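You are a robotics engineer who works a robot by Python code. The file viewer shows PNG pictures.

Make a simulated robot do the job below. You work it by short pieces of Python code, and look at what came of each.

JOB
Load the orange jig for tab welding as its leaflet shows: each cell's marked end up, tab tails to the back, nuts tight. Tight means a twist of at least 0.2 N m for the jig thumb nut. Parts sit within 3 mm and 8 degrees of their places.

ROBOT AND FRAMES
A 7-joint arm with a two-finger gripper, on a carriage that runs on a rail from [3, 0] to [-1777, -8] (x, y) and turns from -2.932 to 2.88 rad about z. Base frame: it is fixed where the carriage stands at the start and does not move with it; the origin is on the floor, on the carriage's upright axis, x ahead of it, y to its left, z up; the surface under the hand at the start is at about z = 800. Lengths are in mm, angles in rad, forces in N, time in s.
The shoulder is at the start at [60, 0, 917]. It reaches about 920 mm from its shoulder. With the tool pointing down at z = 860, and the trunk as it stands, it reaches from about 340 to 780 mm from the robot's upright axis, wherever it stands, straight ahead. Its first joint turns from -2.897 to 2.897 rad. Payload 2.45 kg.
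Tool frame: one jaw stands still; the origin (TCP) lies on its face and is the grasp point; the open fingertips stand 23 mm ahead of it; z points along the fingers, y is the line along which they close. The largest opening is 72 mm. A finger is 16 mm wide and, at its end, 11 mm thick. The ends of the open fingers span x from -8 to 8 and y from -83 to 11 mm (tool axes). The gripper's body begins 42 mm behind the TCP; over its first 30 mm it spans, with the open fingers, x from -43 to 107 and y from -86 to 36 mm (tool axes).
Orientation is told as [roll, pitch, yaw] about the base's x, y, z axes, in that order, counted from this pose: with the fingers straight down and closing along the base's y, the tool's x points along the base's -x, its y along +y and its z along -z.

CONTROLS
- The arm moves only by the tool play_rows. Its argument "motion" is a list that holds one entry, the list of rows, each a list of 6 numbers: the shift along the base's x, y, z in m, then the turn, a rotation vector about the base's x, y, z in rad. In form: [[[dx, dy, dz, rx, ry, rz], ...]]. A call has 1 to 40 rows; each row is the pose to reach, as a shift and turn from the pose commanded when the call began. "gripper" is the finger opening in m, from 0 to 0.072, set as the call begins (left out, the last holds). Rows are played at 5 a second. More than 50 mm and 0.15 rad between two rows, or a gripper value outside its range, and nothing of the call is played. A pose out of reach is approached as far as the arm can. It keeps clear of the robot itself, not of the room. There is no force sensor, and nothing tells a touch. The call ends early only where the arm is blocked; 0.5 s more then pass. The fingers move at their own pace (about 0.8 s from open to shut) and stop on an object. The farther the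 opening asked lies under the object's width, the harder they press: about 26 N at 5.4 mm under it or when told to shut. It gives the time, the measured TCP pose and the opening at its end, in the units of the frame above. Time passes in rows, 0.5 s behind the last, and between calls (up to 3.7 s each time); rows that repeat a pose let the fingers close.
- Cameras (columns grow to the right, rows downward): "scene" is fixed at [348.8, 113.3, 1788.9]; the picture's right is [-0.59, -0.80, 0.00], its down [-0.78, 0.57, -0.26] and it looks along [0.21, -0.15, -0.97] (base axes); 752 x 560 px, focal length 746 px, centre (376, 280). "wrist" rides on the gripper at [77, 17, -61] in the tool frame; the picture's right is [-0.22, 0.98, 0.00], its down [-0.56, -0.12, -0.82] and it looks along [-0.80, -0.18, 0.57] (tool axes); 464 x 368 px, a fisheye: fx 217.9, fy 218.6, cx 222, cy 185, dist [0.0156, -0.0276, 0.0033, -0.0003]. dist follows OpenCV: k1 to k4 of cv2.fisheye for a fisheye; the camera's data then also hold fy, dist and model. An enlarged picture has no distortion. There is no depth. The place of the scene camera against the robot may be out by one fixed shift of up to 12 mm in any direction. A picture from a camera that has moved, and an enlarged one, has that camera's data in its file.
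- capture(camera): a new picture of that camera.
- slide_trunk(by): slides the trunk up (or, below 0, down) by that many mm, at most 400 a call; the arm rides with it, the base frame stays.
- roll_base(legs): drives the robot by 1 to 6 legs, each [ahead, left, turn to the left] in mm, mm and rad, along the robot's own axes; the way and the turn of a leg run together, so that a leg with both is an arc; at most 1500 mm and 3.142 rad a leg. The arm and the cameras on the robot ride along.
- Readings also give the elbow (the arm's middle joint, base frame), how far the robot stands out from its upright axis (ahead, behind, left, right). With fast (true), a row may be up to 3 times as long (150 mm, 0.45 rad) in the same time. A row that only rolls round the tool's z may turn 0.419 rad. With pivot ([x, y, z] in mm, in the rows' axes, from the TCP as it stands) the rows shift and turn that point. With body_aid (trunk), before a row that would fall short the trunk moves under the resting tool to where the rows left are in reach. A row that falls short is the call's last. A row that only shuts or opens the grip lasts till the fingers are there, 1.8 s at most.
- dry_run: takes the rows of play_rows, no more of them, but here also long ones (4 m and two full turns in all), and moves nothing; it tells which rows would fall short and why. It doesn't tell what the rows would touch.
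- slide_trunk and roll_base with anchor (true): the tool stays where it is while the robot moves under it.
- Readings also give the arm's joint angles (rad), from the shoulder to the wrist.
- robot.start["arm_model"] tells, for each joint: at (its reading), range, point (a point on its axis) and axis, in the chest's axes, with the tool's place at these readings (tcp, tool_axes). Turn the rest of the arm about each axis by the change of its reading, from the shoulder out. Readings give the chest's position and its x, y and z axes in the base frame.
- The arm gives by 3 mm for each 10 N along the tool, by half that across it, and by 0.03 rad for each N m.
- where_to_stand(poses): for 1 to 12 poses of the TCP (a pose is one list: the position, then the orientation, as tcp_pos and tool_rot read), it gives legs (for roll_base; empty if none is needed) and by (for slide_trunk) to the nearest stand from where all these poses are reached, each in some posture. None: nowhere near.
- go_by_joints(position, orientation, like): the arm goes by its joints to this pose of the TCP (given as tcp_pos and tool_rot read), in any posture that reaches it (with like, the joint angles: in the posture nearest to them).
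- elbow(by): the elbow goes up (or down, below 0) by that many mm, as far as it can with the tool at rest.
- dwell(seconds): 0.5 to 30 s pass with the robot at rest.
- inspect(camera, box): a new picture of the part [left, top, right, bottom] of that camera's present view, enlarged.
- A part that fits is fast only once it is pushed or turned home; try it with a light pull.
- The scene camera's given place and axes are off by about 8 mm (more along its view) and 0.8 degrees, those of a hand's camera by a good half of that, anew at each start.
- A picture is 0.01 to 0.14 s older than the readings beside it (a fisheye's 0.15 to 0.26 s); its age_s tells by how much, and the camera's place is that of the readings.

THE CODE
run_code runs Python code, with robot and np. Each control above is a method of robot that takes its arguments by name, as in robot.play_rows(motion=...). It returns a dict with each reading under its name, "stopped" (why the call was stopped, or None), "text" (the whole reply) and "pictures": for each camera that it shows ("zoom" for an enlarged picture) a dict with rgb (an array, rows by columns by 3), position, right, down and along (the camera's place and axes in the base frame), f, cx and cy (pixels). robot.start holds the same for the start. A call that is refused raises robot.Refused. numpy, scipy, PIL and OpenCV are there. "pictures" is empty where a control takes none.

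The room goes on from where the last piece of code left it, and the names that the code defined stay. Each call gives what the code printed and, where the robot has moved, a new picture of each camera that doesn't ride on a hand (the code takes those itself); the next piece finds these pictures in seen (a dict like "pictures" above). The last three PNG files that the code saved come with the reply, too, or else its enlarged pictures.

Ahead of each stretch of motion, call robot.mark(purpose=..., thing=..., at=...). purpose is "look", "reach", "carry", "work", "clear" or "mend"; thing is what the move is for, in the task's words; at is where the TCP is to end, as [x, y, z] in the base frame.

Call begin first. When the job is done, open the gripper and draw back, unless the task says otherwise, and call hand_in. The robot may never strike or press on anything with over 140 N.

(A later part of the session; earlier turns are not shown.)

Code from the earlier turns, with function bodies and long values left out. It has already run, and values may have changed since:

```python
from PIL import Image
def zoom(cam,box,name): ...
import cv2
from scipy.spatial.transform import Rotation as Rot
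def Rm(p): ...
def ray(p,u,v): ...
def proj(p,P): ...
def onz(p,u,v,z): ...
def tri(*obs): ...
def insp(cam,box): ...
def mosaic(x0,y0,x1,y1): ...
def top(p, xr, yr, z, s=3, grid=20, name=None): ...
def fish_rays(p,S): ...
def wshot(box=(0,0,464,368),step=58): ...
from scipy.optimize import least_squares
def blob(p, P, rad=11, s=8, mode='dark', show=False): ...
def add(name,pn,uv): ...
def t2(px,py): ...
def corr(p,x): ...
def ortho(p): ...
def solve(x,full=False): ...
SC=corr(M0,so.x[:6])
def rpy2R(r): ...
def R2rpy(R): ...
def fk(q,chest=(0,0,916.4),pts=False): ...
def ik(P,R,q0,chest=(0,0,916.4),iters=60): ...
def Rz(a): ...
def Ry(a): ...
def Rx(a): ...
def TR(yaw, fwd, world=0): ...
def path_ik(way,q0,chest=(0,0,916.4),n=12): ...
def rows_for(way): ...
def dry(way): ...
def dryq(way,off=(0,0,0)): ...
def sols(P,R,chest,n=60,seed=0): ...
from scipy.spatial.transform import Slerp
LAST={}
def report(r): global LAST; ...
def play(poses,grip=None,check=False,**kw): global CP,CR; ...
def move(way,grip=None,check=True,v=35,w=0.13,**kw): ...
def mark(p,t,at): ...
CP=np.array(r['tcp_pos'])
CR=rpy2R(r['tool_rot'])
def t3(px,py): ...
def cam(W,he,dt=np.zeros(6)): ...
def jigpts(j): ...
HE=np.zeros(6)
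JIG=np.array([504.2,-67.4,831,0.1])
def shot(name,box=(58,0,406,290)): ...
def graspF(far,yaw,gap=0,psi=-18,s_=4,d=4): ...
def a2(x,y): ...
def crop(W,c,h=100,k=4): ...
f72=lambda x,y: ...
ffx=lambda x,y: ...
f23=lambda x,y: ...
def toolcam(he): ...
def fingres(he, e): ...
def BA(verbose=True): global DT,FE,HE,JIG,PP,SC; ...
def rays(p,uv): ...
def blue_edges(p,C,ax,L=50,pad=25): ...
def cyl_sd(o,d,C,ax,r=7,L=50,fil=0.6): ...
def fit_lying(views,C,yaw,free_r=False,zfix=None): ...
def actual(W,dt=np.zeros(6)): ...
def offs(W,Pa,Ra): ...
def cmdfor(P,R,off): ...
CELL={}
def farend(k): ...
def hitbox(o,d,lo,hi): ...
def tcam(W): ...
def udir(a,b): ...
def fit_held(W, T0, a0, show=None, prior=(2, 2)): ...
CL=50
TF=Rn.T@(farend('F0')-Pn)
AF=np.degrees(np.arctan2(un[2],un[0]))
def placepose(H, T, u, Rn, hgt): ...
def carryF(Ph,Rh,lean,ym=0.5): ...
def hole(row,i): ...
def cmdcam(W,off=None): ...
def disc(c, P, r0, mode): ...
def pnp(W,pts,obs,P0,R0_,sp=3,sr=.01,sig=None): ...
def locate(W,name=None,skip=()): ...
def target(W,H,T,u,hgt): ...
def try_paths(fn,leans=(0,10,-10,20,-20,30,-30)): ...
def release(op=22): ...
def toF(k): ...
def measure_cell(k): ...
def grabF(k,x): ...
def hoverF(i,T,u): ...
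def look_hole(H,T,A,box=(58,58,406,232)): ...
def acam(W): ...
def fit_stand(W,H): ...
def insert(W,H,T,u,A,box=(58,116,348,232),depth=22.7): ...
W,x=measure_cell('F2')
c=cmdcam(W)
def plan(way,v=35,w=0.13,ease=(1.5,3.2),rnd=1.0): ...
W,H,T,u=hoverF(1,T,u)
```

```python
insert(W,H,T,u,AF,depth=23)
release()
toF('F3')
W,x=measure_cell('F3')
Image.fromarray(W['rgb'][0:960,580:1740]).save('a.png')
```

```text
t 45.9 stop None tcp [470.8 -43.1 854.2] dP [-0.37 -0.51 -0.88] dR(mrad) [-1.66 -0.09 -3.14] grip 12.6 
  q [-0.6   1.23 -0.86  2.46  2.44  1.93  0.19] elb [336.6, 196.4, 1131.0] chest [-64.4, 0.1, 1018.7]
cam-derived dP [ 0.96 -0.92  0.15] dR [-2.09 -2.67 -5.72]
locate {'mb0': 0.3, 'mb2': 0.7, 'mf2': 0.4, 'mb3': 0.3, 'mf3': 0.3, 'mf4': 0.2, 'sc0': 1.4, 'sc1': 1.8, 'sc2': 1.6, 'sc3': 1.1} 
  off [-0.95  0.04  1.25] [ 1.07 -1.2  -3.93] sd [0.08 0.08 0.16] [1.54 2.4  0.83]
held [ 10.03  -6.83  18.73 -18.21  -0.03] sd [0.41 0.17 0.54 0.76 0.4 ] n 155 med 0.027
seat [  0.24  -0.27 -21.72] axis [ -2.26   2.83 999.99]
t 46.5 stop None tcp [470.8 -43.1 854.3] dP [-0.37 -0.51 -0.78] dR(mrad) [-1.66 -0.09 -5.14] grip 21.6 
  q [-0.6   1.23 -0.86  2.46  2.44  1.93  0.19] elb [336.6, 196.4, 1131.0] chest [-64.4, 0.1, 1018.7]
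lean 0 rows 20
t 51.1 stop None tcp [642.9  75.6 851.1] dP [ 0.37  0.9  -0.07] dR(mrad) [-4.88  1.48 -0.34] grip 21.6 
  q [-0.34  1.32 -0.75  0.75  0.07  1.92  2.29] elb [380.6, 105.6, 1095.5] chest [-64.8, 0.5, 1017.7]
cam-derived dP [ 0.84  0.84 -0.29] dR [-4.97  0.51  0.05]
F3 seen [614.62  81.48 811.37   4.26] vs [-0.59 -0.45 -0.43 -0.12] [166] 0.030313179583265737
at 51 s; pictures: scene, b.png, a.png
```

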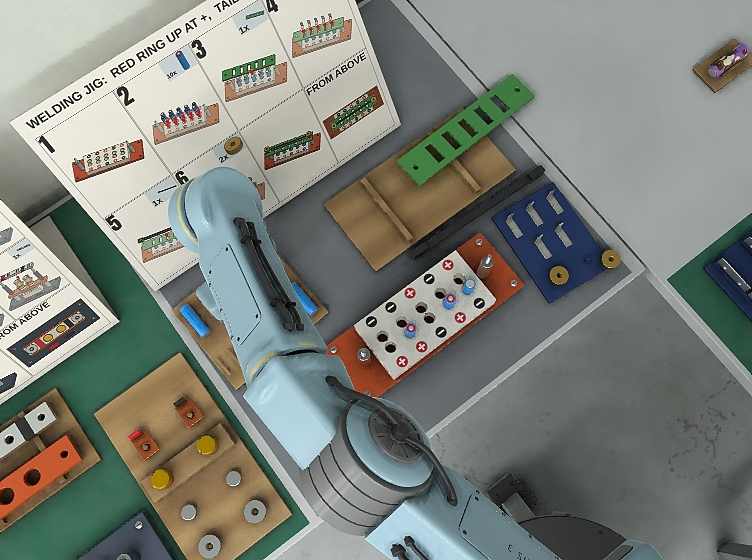

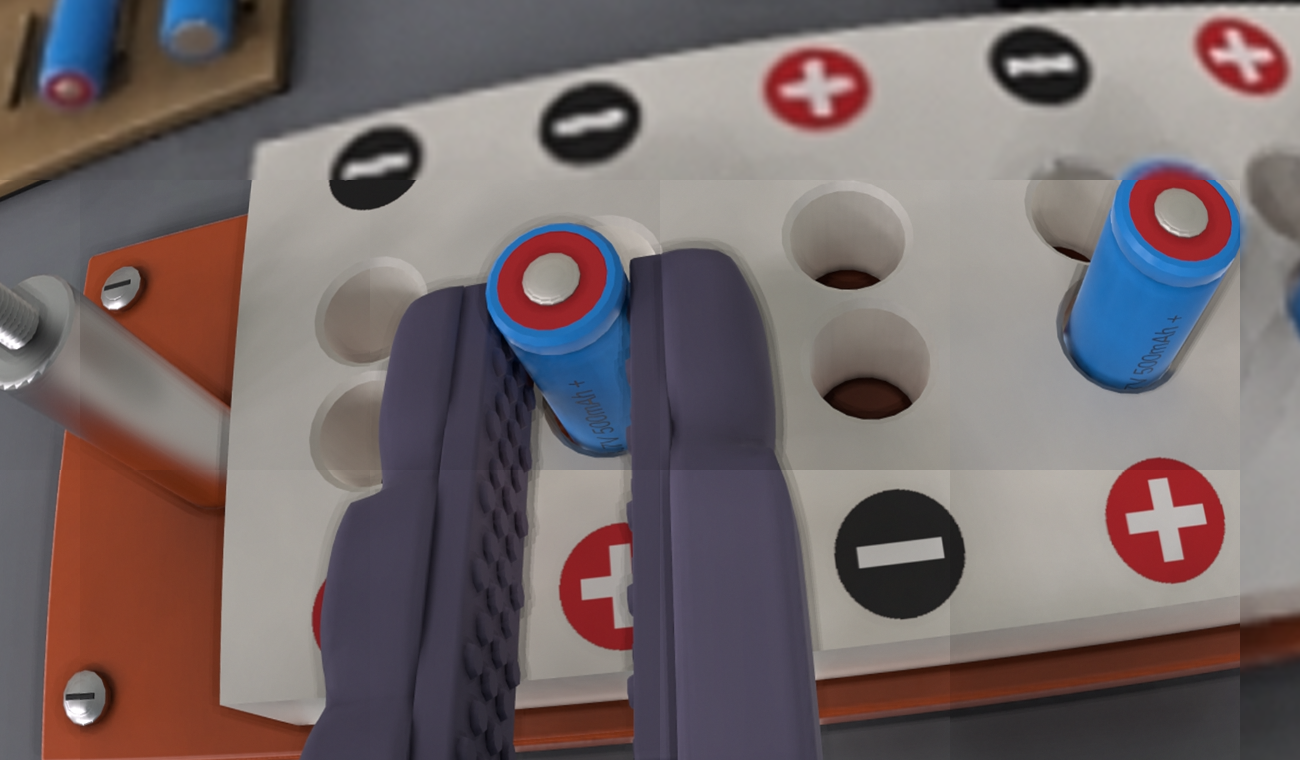

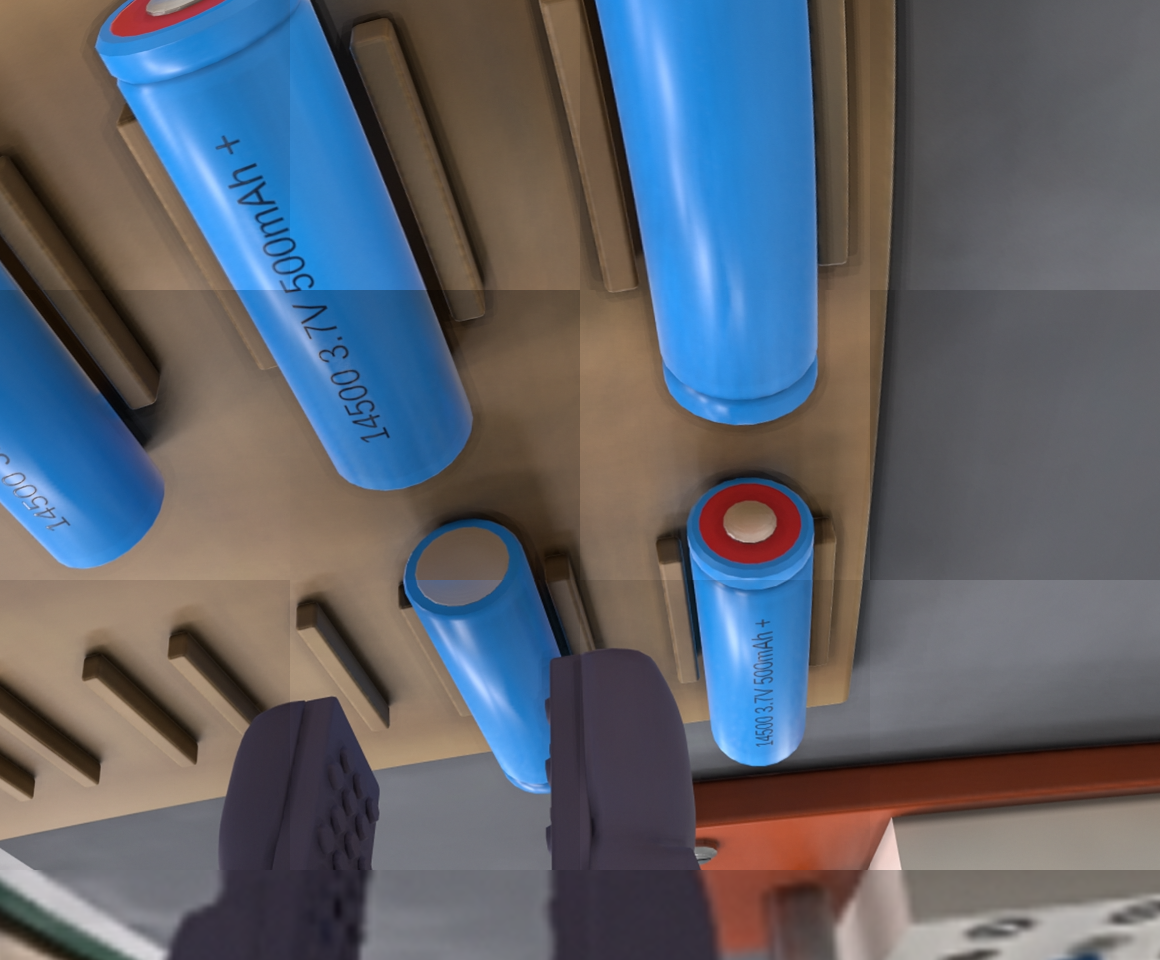

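```python
def grabF(k,x,op=None):
    C=x[:3].copy();C[2]=np.clip((x[2]+811.8)/2-0.3,810.8,812.5)
    P,R=graspF(C+Rz(x[3])@[25,0,0],CELL[k][3],gap=0.4)
    mark('reach','cell',P)
    move([(P-R[:,2]*9+R[:,1]*1.8,R,10),(P,R,7)],grip=op)
    play([(CP,CR)],grip=8)
    assert 11.5<LAST['grip_width']<14.5
    G=shot('g'+k,(174,58,290,174));T,u=fit_held(G,TF+[-1,-.5,.5],AF,prior=(3,2));u[1]=0;return T,u
T,u=grabF('F3',x)
W,H,T,u=hoverF(2,T,u)
for i in(3,4): print(i,fit_stand(W,hole('f',i)))
```

```text
t 52.4 stop None tcp [636.8  75.4 833.3] dP [ 1.17 -0.22  1.67] dR(mrad) [-2.98  1.62 -0.96] grip 21.6 
  q [-0.36  1.32 -0.75  0.81  0.11  1.84  2.3 ] elb [378.1, 113.8, 1091.7] chest [-65.0, 0.5, 1017.8]
t 53.6 stop None tcp [637.   75.9 833.2] dP [1.37 0.28 1.57] dR(mrad) [ 3.16 -3.93 -0.81] grip 12.7 
  q [-0.35  1.32 -0.75  0.81  0.12  1.84  2.3 ] elb [378.8, 112.6, 1093.4] chest [-65.0, 0.6, 1017.7]
cam-derived dP [-0.35 -1.28  0.89] dR [2.77 0.12 0.75]
held [ 10.52  -7.01  18.24 -18.8   -0.03] sd [0.38 0.16 0.5  0.34 0.21] n 189 med 0.025
lean 0 rows 20
t 58.2 stop None tcp [471.5 -74.6 883.7] dP [0.94 0.06 2.03] dR(mrad) [-0.96 -0.41 -2.79] grip 12.7 
  q [-0.38  1.01 -0.74  2.47  2.31  1.86 -0.02] elb [336.6, 107.9, 1206.2] chest [-64.8, -0.3, 1017.2]
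cam-derived dP [0.17 0.2  0.55] dR [-1.85 -0.17 -5.13]
locate {'mb0': 0.1, 'mf0': 0.1, 'mb1': 0.1, 'mb3': 0.3, 'mf3': 0.2, 'mb4': 0.2, 'mf4': 0.3, 'sc0': 0.9, 'sc1': 0.3, 'sc2': 0.8, 'sc3': 0.8} 
  off [-1.15 -0.57  1.09] [-0.75  0.55 -4.15] sd [0.13 0.14 0.16] [1.8  2.31 0.75]
held [ 10.59  -6.68  18.37 -18.37   0.3 ] sd [0.4  0.17 0.55 0.34 0.19] n 159 med 0.015
bottom-hole [-1.38 -0.74  5.1 ] axis [  8.2   -4.54 999.96]
3 (array([ -0.12,  -0.13, 858.26]), np.int64(171))
4 (array([ -0.04,  -0.54, 858.4 ]), np.int64(171))
at 58 s; pictures: scene, a.png
```

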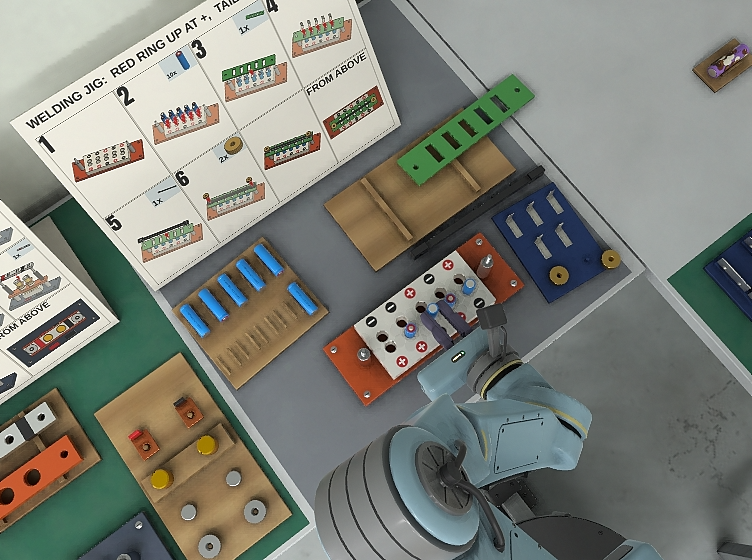

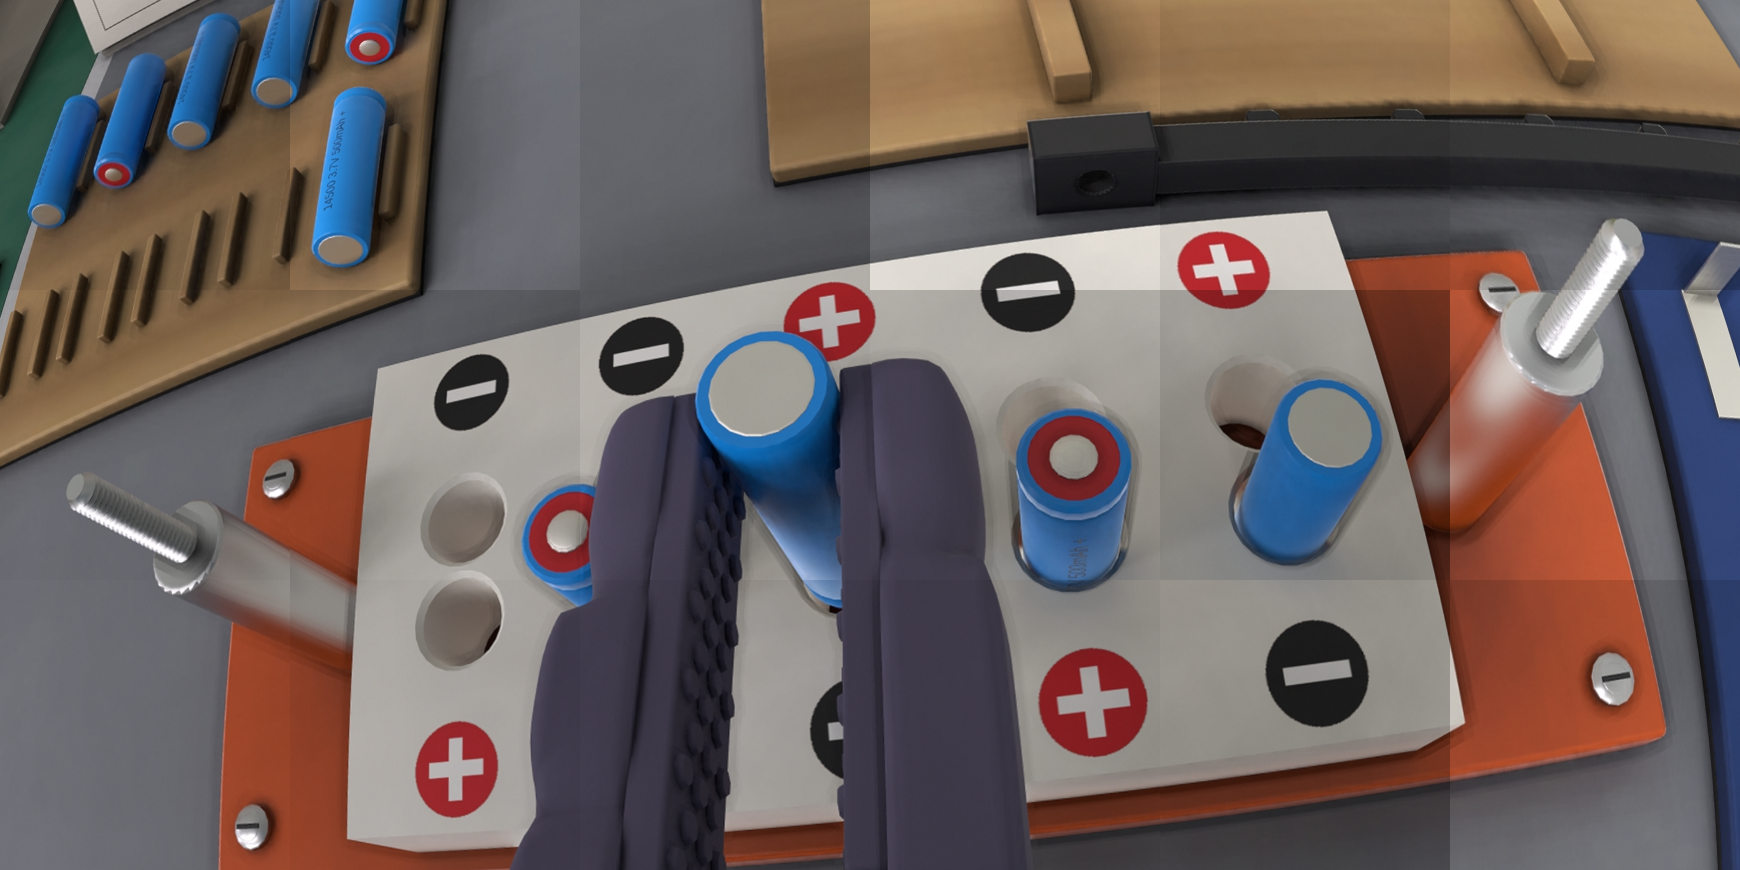

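```python
insert(W,H,T,u,AF,depth=23.4)
release(17.5)
toF('F4')
W,x=measure_cell('F4')
Image.fromarray(W['rgb'][0:960,580:1740]).save('a.png')
```

```text
t 60.1 stop None tcp [471.2 -74.1 854.4] dP [-0.37 -0.39  1.37] dR(mrad) [-0.13 -2.25 -5.16] grip 12.7 
  q [-0.36  1.1  -0.7   2.44  2.33  1.95 -0.06] elb [353.6, 109.9, 1176.5] chest [-65.2, -0.3, 1017.3]
cam-derived dP [-0.09 -0.47  0.03] dR [ 0.29 -3.3  -5.17]
locate {'mb0': 0.2, 'mf0': 0.4, 'mb2': 0.9, 'mb3': 0.4, 'mf3': 0.3, 'mb4': 0.2, 'mf4': 0.5, 'sc0': 0.5, 'sc2': 1.2, 'sc3': 0.2} 
  off [-0.75  0.11  1.51] [ 1.13  1.24 -3.72] sd [0.06 0.08 0.12] [1.49 1.83 0.7 ]
held [ 10.12  -6.88  18.95 -18.37   0.05] sd [0.4  0.16 0.54 0.77 0.41] n 150 med 0.026
seat [  0.77   0.75 -23.62] axis [   0.66    2.49 1000.  ]
t 60.9 stop None tcp [471.  -73.8 853.1] dP [-0.57 -0.09  0.07] dR(mrad) [-0.99 -6.26 -7.01] grip 17.6 
  q [-0.36  1.1  -0.69  2.44  2.33  1.95 -0.06] elb [353.1, 110.3, 1173.5] chest [-65.0, -0.4, 1017.1]
lean 0 rows 20
t 65.9 stop None tcp [644.7  43.4 850.7] dP [ 0.06  0.95 -0.47] dR(mrad) [-2.11  2.69  0.06] grip 17.6 
  q [-0.27  1.29 -0.68  0.76  0.    1.89  2.28] elb [386.6, 86.7, 1098.6] chest [-64.9, -0.3, 1017.3]
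cam-derived dP [ 0.03  0.   -0.01] dR [-4.37  3.46  0.42]
F4 seen [616.54  49.51 811.57   4.32] vs [-0.79 -0.18 -0.23 -0.04] [164] 0.04394813177969914
at 66 s; pictures: scene, b.png, a.png
```

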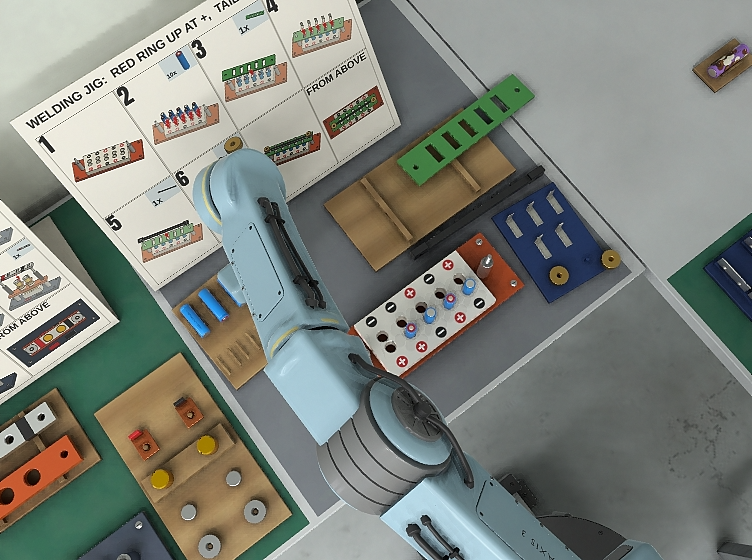

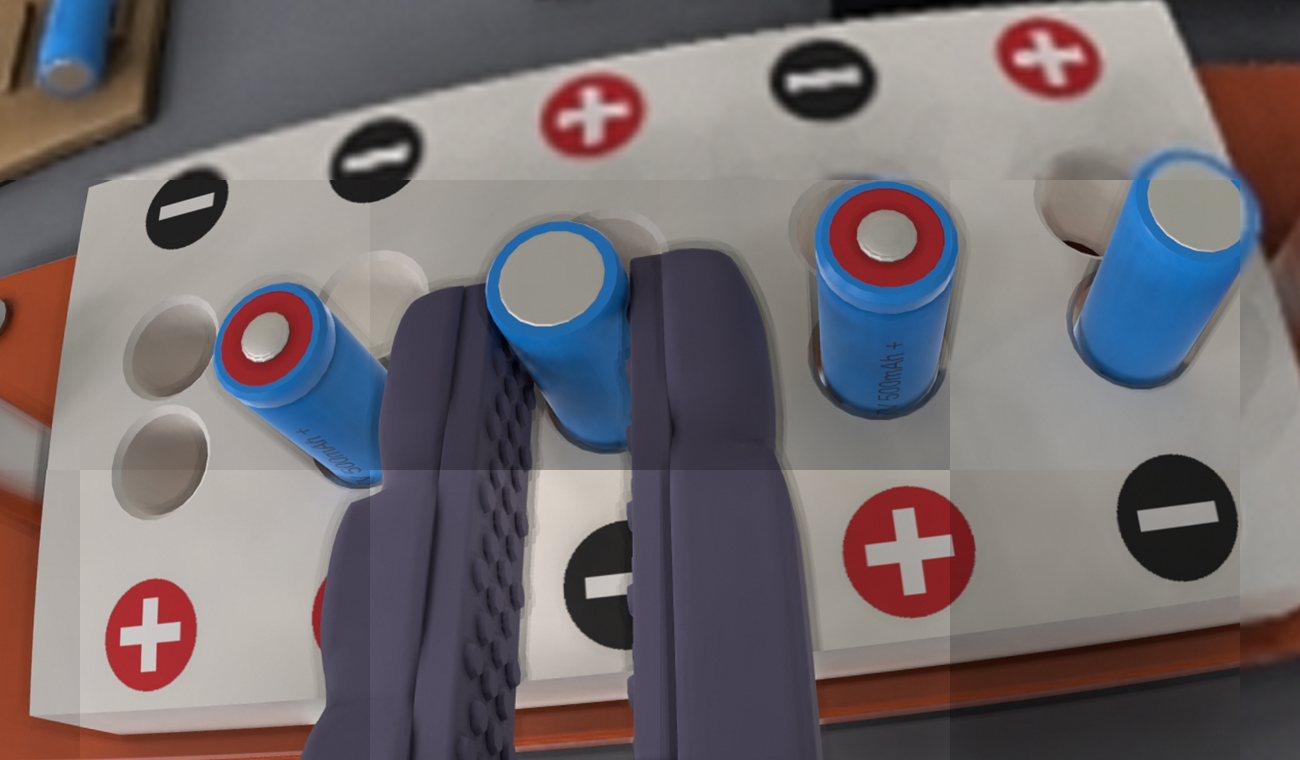

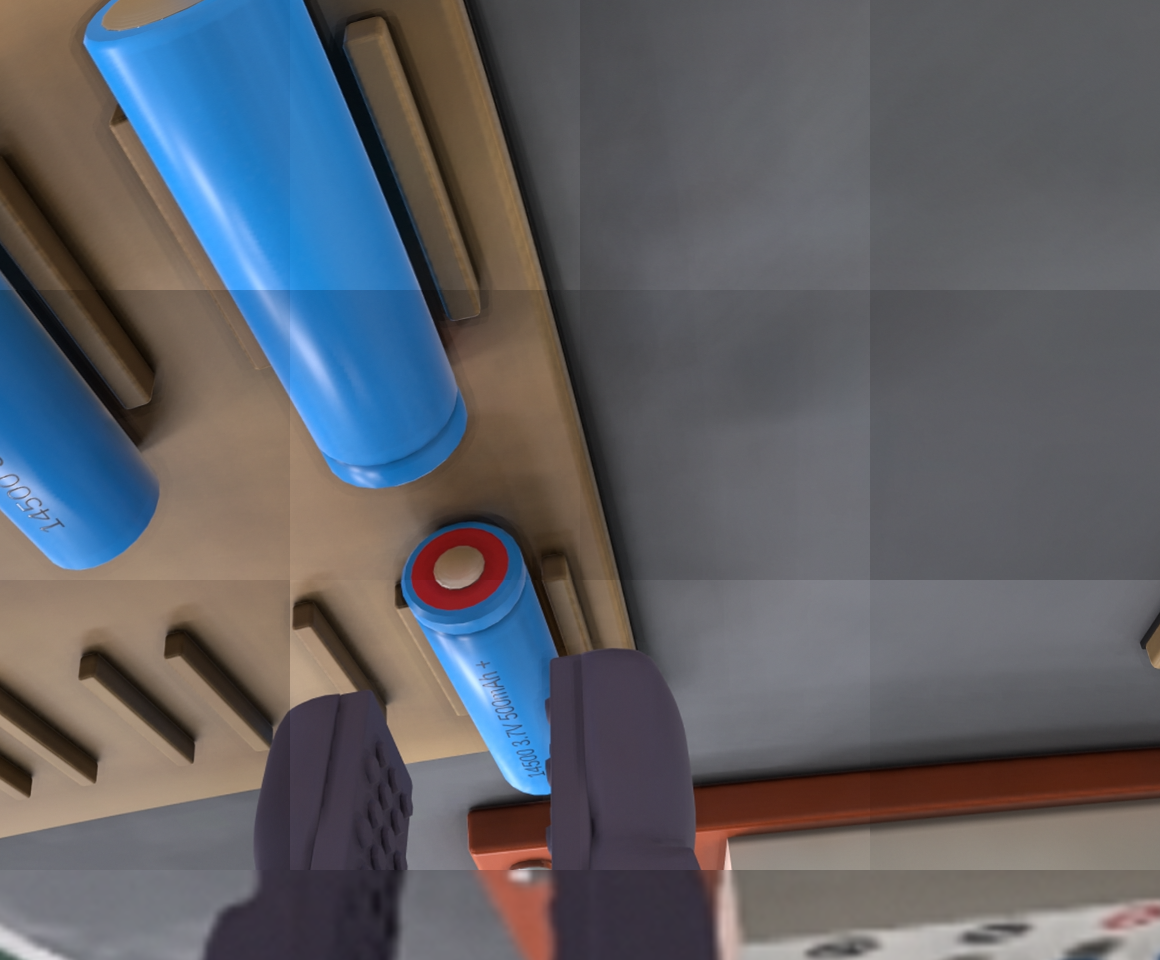

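```python
def boxpts(lo,hi,st=6):
    g=[np.linspace(a,b,max(2,int(np.ceil((b-a)/st))+1)) for a,b in zip(lo,hi)]
    X=np.stack(np.meshgrid(*g,indexing='ij'),-1).reshape(-1,3)
    return X[((X==np.array(lo))|(X==np.array(hi))).any(1)]
def cylpts(A,u,L,r,st=5):
    u=np.array(u,float);e=np.cross(u,[.3,.5,.81]);e/=np.linalg.norm(e);f=np.cross(u,e)
    an=np.linspace(0,2*np.pi,max(8,int(2*np.pi*r/st)),endpoint=False)
    return np.array([A+u*t+r*(np.cos(a)*e+np.sin(a)*f) for t in np.linspace(0,L,int(L/st)+2) for a in an])
_s=np.random.default_rng(0).normal(size=(900,3));_s/=np.linalg.norm(_s,axis=1)[:,None]
def toolpts(w):
    return {'fing':np.vstack([boxpts([-8,0,5],[8,11.5,23],3),boxpts([-9,0,-42],[9,17,5],4),boxpts([-8,-w-11.5,5],[8,-w,23],3),boxpts([-9,-w-17,-42],[9,-w,5],4)]),
      'body':boxpts([-43,-86,-72],[107,36,-42]),'wrist':np.vstack([cylpts(np.array([0,0,-72.]),[0,0,-1],70,48,7),_s*65+[0,0,-182]])}
def sd_box(X,c,h,yaw=0):
    q=np.abs((X-c)@Rz(yaw))-h;return np.linalg.norm(np.maximum(q,0),axis=1)+np.minimum(q.max(1),0)
def sd_vcyl(X,c,r,z1):
    a=np.hypot(X[:,0]-c[0],X[:,1]-c[1])-r;b=X[:,2]-z1;return np.hypot(np.maximum(a,0),np.maximum(b,0))+np.minimum(np.maximum(a,b),0)
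STUD={'L':JIG[:3]+Rz(JIG[3])@[0,100,0],'R':JIG[:3]+Rz(JIG[3])@[0,-100,0]}
OB={'table':lambda X:sd_box(X,[800,0,700.8],[428,1500,100]),
 'leaf':lambda X:np.maximum((750-X[:,0])*np.sin(np.radians(59))+(X[:,2]-808)*np.cos(np.radians(59)),np.maximum(-222-X[:,1],(X[:,2]-1066))),
 'holder':lambda X:sd_box(X,JIG[:3]-[0,0,15],[44,85,15]),'base':lambda X:sd_box(X,JIG[:3]-[0,0,27],[47,134,4.5]),
 'posts':lambda X:np.minimum.reduce([sd_vcyl(X,c,8,860.3) for c in STUD.values()]+[sd_vcyl(X,c,3,884.5) for c in STUD.values()]),
 'wood':lambda X:sd_box(X,[652,-178,805],[63,126,9]),'tray':lambda X:sd_box(X,[650,117,802],[70,80,7],4.35),
 'plate':lambda X:sd_box(X,[680,-285,810],[25,115,16],4),'bar':lambda X:sd_box(X,[572,-217,808],[8,115,9.5],-2),'blue':lambda X:sd_box(X,[485,-275,810],[75,55,16],-6)}
STAND=[('f',i) for i in(1,2,3,4)]
OB['cells']=lambda X:np.minimum.reduce([sd_vcyl(X,hole(*k),7,859) for k in STAND])
def clear(pl,w,held=None,skip=(),lim=12):
    parts=toolpts(w)
    if held is not None: parts['held']=held
    seq=[(CP,CR)]+list(pl);out={}
    for i in range(len(pl)):
        (Pa,Ra),(Pb,Rb)=seq[i],seq[i+1];rv=Rot.from_matrix(Rb@Ra.T).as_rotvec()
        for t in(.33,.67,1):
            P=Pa+(Pb-Pa)*t;R=Rot.from_rotvec(rv*t).as_matrix()@Ra
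            for pn,X in parts.items():
                Y=X@R.T+P
                for on,f in OB.items():
                    if on in skip: continue
                    d=f(Y).min()
                    if d<out.get((pn,on),(1e9,))[0]: out[(pn,on)]=(round(float(d),1),i)
    print('clearance',{k:v for k,v in out.items() if v[0]<lim},'rows',len(pl));return out
T,u=grabF('F4',x,op=22)
H=hole('f',0);Ph,Rh=placepose(H,T,u,TR(180,72,JIG[3]),4);Ph=Ph+[1,0,0]
def fn(l):
    w=carryF(Ph,Rh,l,0.9);w[-2]=(Ph+[0,0,38],Rh);w[-1]=(Ph,Rh,12);return w
pl=try_paths(fn);o=clear(pl,13,cylpts(T,-u,50,7))
assert o[('held','posts')][0]>8 and o[('held','cells')][0]>8
mark('carry','cell',Ph-[0,0,27]);play(pl)
W,H,T,u=look_hole(H,T,AF)
```

```text
t 67.2 stop None tcp [638.3  43.5 833.4] dP [ 0.75 -0.18  1.67] dR(mrad) [-2.04  1.69  0.06] grip 21.7 
  q [-0.29  1.3  -0.67  0.82  0.04  1.81  2.3 ] elb [384.3, 94.2, 1095.7] chest [-65.2, -0.4, 1017.4]
t 68.0 stop None tcp [637.8  45.3 832.7] dP [0.25 1.62 0.97] dR(mrad) [ 3.96 -1.86 -1.79] grip 13.0 
  q [-0.29  1.29 -0.67  0.82  0.05  1.81  2.3 ] elb [381.9, 96.4, 1098.9] chest [-64.9, -0.3, 1017.3]
cam-derived dP [0.18 1.03 1.71] dR [0.83 1.67 0.67]
held [ 10.25  -7.27  18.77 -17.99  -0.26] sd [0.37 0.15 0.49 0.34 0.22] n 195 med 0.045
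lean 0 rows 20
clearance {('fing', 'table'): (9.0, 0), ('fing', 'tray'): (0.8, 0), ('fing', 'cells'): (10.2, 19), ('held', 'table'): (5.6, 0), ('held', 'holder'): (4.0, 19), ('held', 'tray'): (-2.6, 0)} rows 20
t 73.0 stop None tcp [470.1 -10.6 881.1] dP [-0.77  0.33 -0.61] dR(mrad) [-2.5   5.14 -2.56] grip 13.0 
  q [-0.77  1.22 -0.98  2.5   2.51  1.8   0.37] elb [297.8, 249.9, 1137.2] chest [-64.9, -0.3, 1017.7]
cam-derived dP [ 1.03  0.82 -0.7 ] dR [-1.8   6.65 -3.92]
locate {'mb1': 0.3, 'mf1': 0.3, 'mb2': 0.2, 'mf2': 0.2, 'mb3': 0.2, 'mf3': 0.1, 'mb4': 0.1, 'mf4': 0.1, 'sc1': 0.8, 'sc3': 1.1} 
  off [-0.84  0.24  0.55] [-1.28  5.49 -1.7 ] sd [0.14 0.12 0.28] [2.1  2.29 0.83]
held [ 10.29  -6.91  18.8  -18.36   0.1 ] sd [0.39 0.17 0.53 0.33 0.19] n 169 med 0.024
bottom-hole [ 0.51 -0.12  4.46] axis [ -5.32  -0.56 999.99]
at 73 s; pictures: scene, a.png
```

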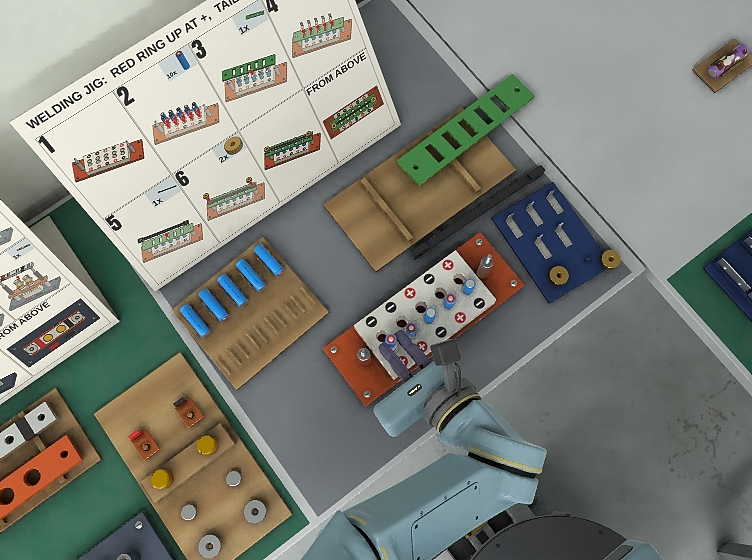

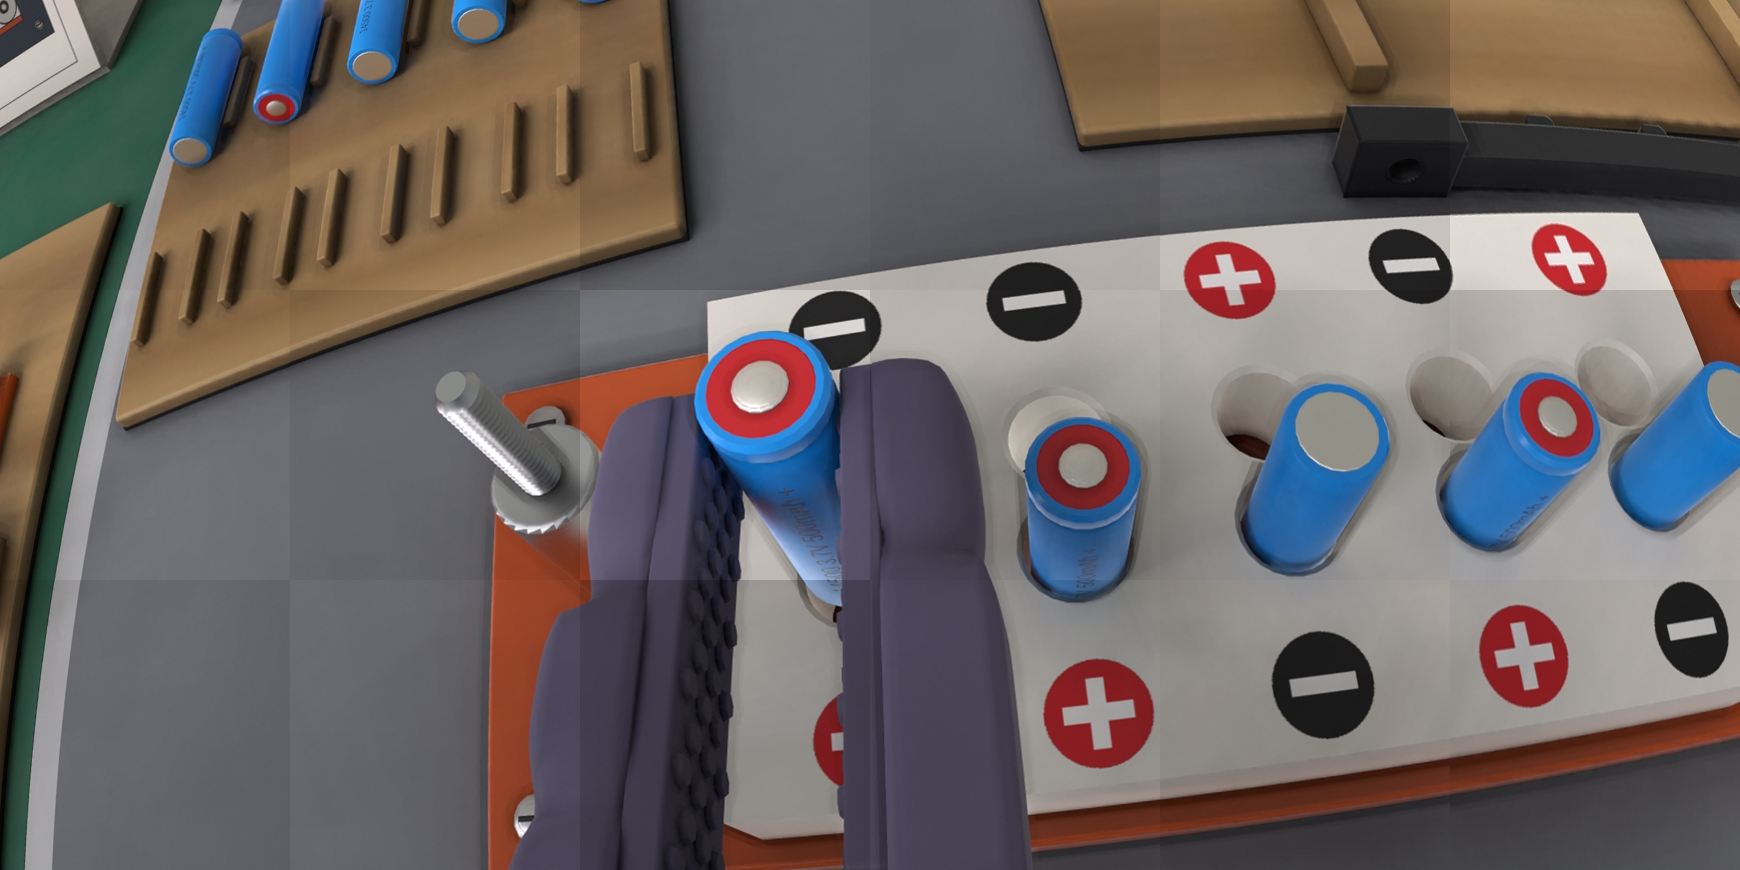

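```python
insert(W,H,T,u,AF,depth=23.4)
STAND.append(('f',0))
def scam(p):
    q=dict(p)
    for k in('position','right','down','along'): q[k]=SC[k]
    return q
def armview(box,name):
    p=scam(insp('scene',box));im=p['rgb'].copy()
    P,R,o,a=fk(LAST['joint angles'],LAST['chest position'],True);wc=o[5]
    for j,col in((4,(255,0,0)),(5,(0,255,0)),(6,(0,0,255))):
        for t in range(-200,201,20):
            u_=proj(p,wc+a[j]*t);cv2.circle(im,(int(u_[0]),int(u_[1])),4 if t==0 else 2,col,-1)
            if t%100==0 and t: cv2.putText(im,str(t),(int(u_[0])+3,int(u_[1])),0,.4,col,1)
    print(a[4:],wc,'mm/px',np.linalg.norm(wc-p['position'])/p['f']);Image.fromarray(im).save(name+'.png')
armview([340,330,590,560],'a')
for i in range(5):
    x,n,e=fit_lying([SC],np.array([679.5+2.43*i,184.3-32.1*i,811.8]),4.35,zfix=811.8);CELL[f'B{i}']=x[:4];print(x,n,e)
```

```text
t 74.7 stop None tcp [471.8 -11.2 854.7] dP [ 1.19 -0.42  0.73] dR(mrad) [-1.01 -0.17 -0.7 ] grip 13.0 
  q [-0.76  1.3  -0.93  2.47  2.56  1.85  0.37] elb [305.2, 249.5, 1104.7] chest [-64.0, 0.7, 1018.2]
cam-derived dP [-0.19 -0.15  0.77] dR [ 0.09  1.4  -5.37]
locate {'mb1': 0.4, 'mf1': 0.6, 'mf2': 0.5, 'mb3': 0.4, 'mf3': 0.5, 'mf4': 0.5, 'sc1': 0.6, 'sc2': 1.8, 'sc3': 0.6} 
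  off [-0.78  0.11  1.75] [-0.89 -1.12 -2.32] sd [0.09 0.08 0.21] [1.84 2.13 0.82]
held [ 10.33  -6.9   18.71 -18.44  -0.12] sd [0.38 0.16 0.51 0.78 0.43] n 156 med 0.028
seat [  0.36  -0.34 -21.99] axis [ -7.95   3.59 999.96]
[[-0.13 -0.81 -0.57]
 [ 0.57 -0.81  0.14]
 [ 0.95  0.   -0.31]] [299.16 -11.02 910.71] mm/px 0.48777240566114083
[679.53 183.1  811.8    4.21   7.    50.  ] [132] 0.02068857652315914
[682.53 151.16 811.8    4.26   7.    50.  ] [132] 0.04795178979997827
[684.31 119.2  811.8    4.31   7.    50.  ] [125] 0.06155685639703623
[686.73  87.3  811.8    4.35   7.    50.  ] [123] 0.07393898181093428
[689.73  55.36 811.8    4.36   7.    50.  ] [125] 0.03907024198948328
at 75 s; pictures: scene, b.png, a.png
```

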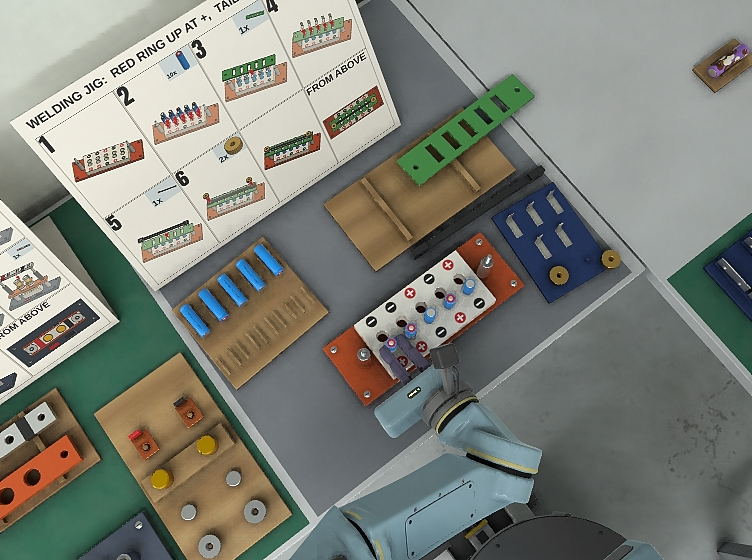

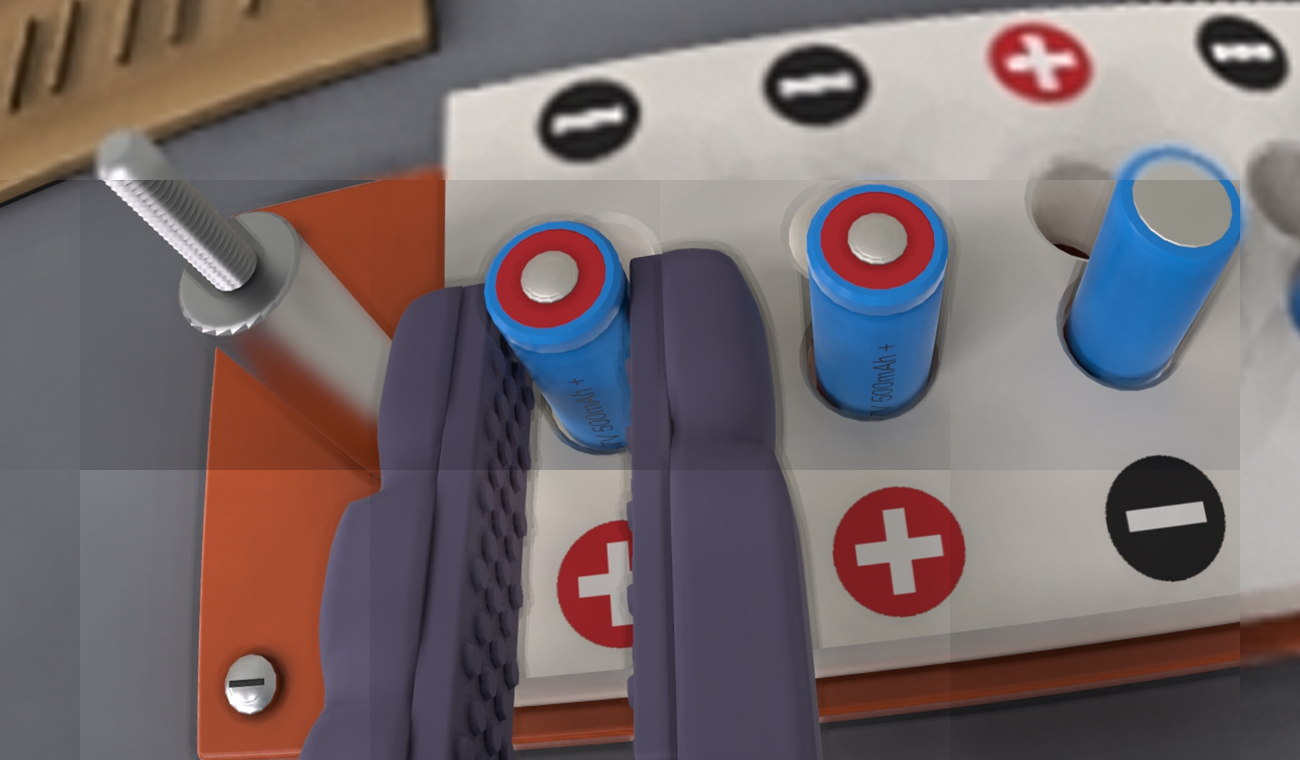

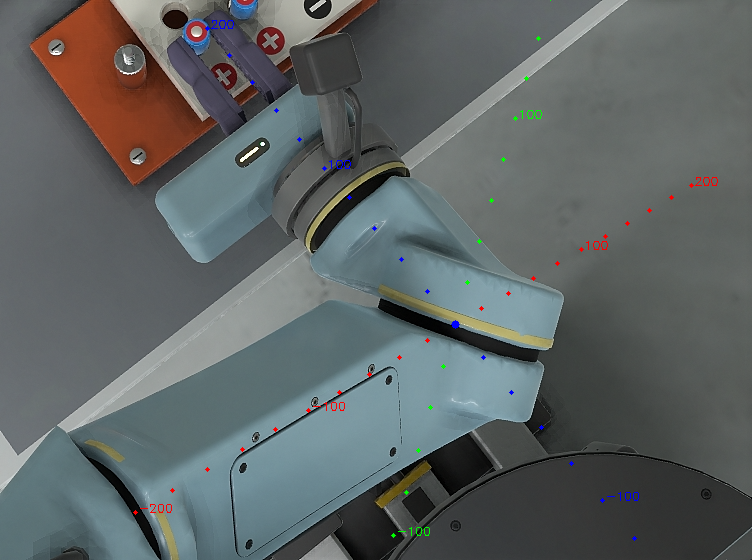

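```python
def toolpts(w):
    return {'fing':np.vstack([boxpts([-8,0,5],[8,11.5,23],3),boxpts([-9,0,-42],[9,17,5],4),boxpts([-8,-w-11.5,5],[8,-w,23],3),boxpts([-9,-w-17,-42],[9,-w,5],4)]),
      'body':np.vstack([boxpts([-43,-86,-72],[43,36,-42]),boxpts([43,-10,-90],[107,40,-42])]),'wrist':np.vstack([cylpts(np.array([0,0,-72.]),[0,0,-1],80,43,7),_s*55+[0,0,-182]])}
PSB=47
def graspB(k,C=None,gap=0,sA=7,d=4.8):
    yaw=CELL[k][3];C=CELL[k][:3] if C is None else C
    R=TR(180,PSB,yaw);ax=Rz(yaw)@[1,0,0]
    A=C+ax*(sA-25)+R[:,1]*(7+gap)-[0,0,d]
    return A-R@[-8,0,23],R
Pn,Rn=graspB('B0',gap=-0.1);ax=Rz(CELL['B0'][3])@[1,0,0];TB=Rn.T@(CELL['B0'][:3]-25*ax-Pn);un=-Rn.T@ax;AB=np.degrees(np.arctan2(un[2],un[0]));print(Pn,TB,un,AB)
def overB(k):
    P,R=graspB(k,gap=2.3);return P+[-4,0,20],R
release(18)
a=CP-CR[:,2]*8+CR[:,1]*1.5+[0,0,4];b=a+[0,0,45]
P,R=overB('B0')
def fn(l): return [(a,CR,8),(b,CR,25),(np.array([545,90,925]),Rx(l)@TR(180,58)),(P+[-8,0,32],R),(P,R,15)]
pl=try_paths(fn);o=clear(pl,18)
for k in('B0','B4'):
    Pg,Rg=graspB(k);clear([(Pg,Rg)]*2,22,skip=()) if False else None
    print(k,{(pn,on):round(f(X@Rg.T+Pg).min(),1) for pn,X in toolpts(22).items() for on,f in OB.items() if f(X@Rg.T+Pg).min()<25})
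for i in(0,2,4):
    Pg,Rg=placepose(hole('b',i),TB,un,TR(180,PSB-90,JIG[3]),-23.4)
    print(i,Pg,{(pn,on):round(f(X@Rg.T+Pg).min(),1) for pn,X in toolpts(18).items() for on,f in OB.items() if f(X@Rg.T+Pg).min()<25})
```

```text
[650.75 174.06 828.54] [-9.26 -6.9  14.61] [-0.68  0.   -0.73] -133.0
t 75.5 stop None tcp [471.8 -11.3 854.7] dP [ 1.19 -0.52  0.73] dR(mrad) [-1.03  1.83 -0.7 ] grip 18.2 
  q [-0.76  1.3  -0.93  2.47  2.56  1.85  0.37] elb [305.2, 249.5, 1104.7] chest [-64.0, 0.7, 1018.2]
lean 0 rows 15
clearance {('fing', 'holder'): (8.1, 0), ('fing', 'posts'): (6.2, 3), ('fing', 'cells'): (0.3, 0)} rows 15
B0 {('fing', 'table'): np.float64(6.2), ('fing', 'tray'): np.float64(-2.0), ('body', 'table'): np.float64(24.9), ('body', 'tray'): np.float64(16.7)}
B4 {('fing', 'table'): np.float64(6.2), ('fing', 'tray'): np.float64(-2.0), ('body', 'table'): np.float64(24.9), ('body', 'tray'): np.float64(16.7), ('wrist', 'posts'): np.float64(18.6)}
0 [525.1  -10.25 862.72] {('fing', 'holder'): np.float64(8.7), ('fing', 'posts'): np.float64(6.0), ('fing', 'cells'): np.float64(7.5), ('body', 'table'): np.float64(19.7), ('body', 'wood'): np.float64(6.9)}
2 [525.46 -74.25 862.72] {('fing', 'holder'): np.float64(8.7), ('fing', 'cells'): np.float64(7.5), ('body', 'table'): np.float64(19.7), ('body', 'wood'): np.float64(6.5)}
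4 [ 525.81 -138.25  862.72] {('fing', 'holder'): np.float64(8.7), ('fing', 'posts'): np.float64(10.0), ('fing', 'cells'): np.float64(7.5), ('body', 'table'): np.float64(19.7), ('body', 'wood'): np.float64(6.5), ('body', 'plate'): np.float64(6.8)}
at 76 s; pictures: scene
```

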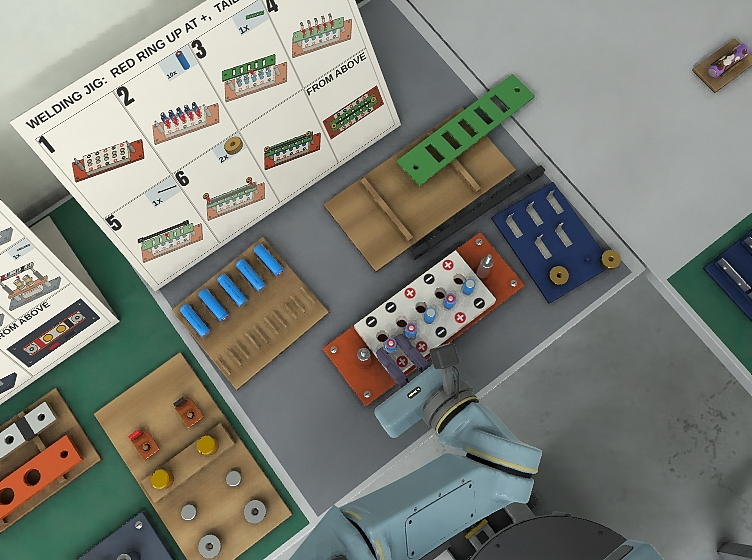

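```python
mark('reach','cell',graspB('B0')[0]);play(pl)
def measure_cell(k,box=(116,0,348,232)):
    W=shot('c'+k,box);c=cmdcam(W)
    x,n,e=fit_lying([c],CELL[k][:3],CELL[k][3]);print(k,'seen',x[:4],'vs',x[:4]-CELL[k],n,e)
    Image.fromarray(W['rgb'][0:1160,580:1740]).save('a.png')
    return W,x
W,x=measure_cell('B0');c=cmdcam(W)
for k in('B0','B1','B2'):
    y,n,e=fit_lying([c],CELL[k][:3],CELL[k][3],True,zfix=x[2]);print(k,y[:4]-CELL[k],y[4:],n,e)
```

```text
t 78.8 stop None tcp [647.  172.  847.6] dP [ 0.07  0.33 -0.94] dR(mrad) [1.8  3.45 1.36] grip 18.2 
  q [-0.72  1.04 -0.65  1.69  2.43  0.39  1.07] elb [283.6, 223.1, 1194.4] chest [-65.2, -0.7, 1016.9]
cam-derived dP [ 1.02 -0.04  0.09] dR [ 0.36  3.53 -1.5 ]
B0 seen [681.3  183.25 810.31   4.32] vs [ 1.77  0.15 -1.49  0.11] [267] 0.04021167962001615
B0 [ 1.76  0.14 -1.49  0.16] [ 7.04 49.91] [267] 0.013304679619384197
B1 [ 1.68 -0.34 -1.49  0.19] [ 7.07 50.08] [318] 0.042437576412922895
B2 [ 1.89 -0.7  -1.49  0.02] [ 7.03 50.  ] [313] 0.015545014021777881
at 79 s; pictures: scene, a.png
```

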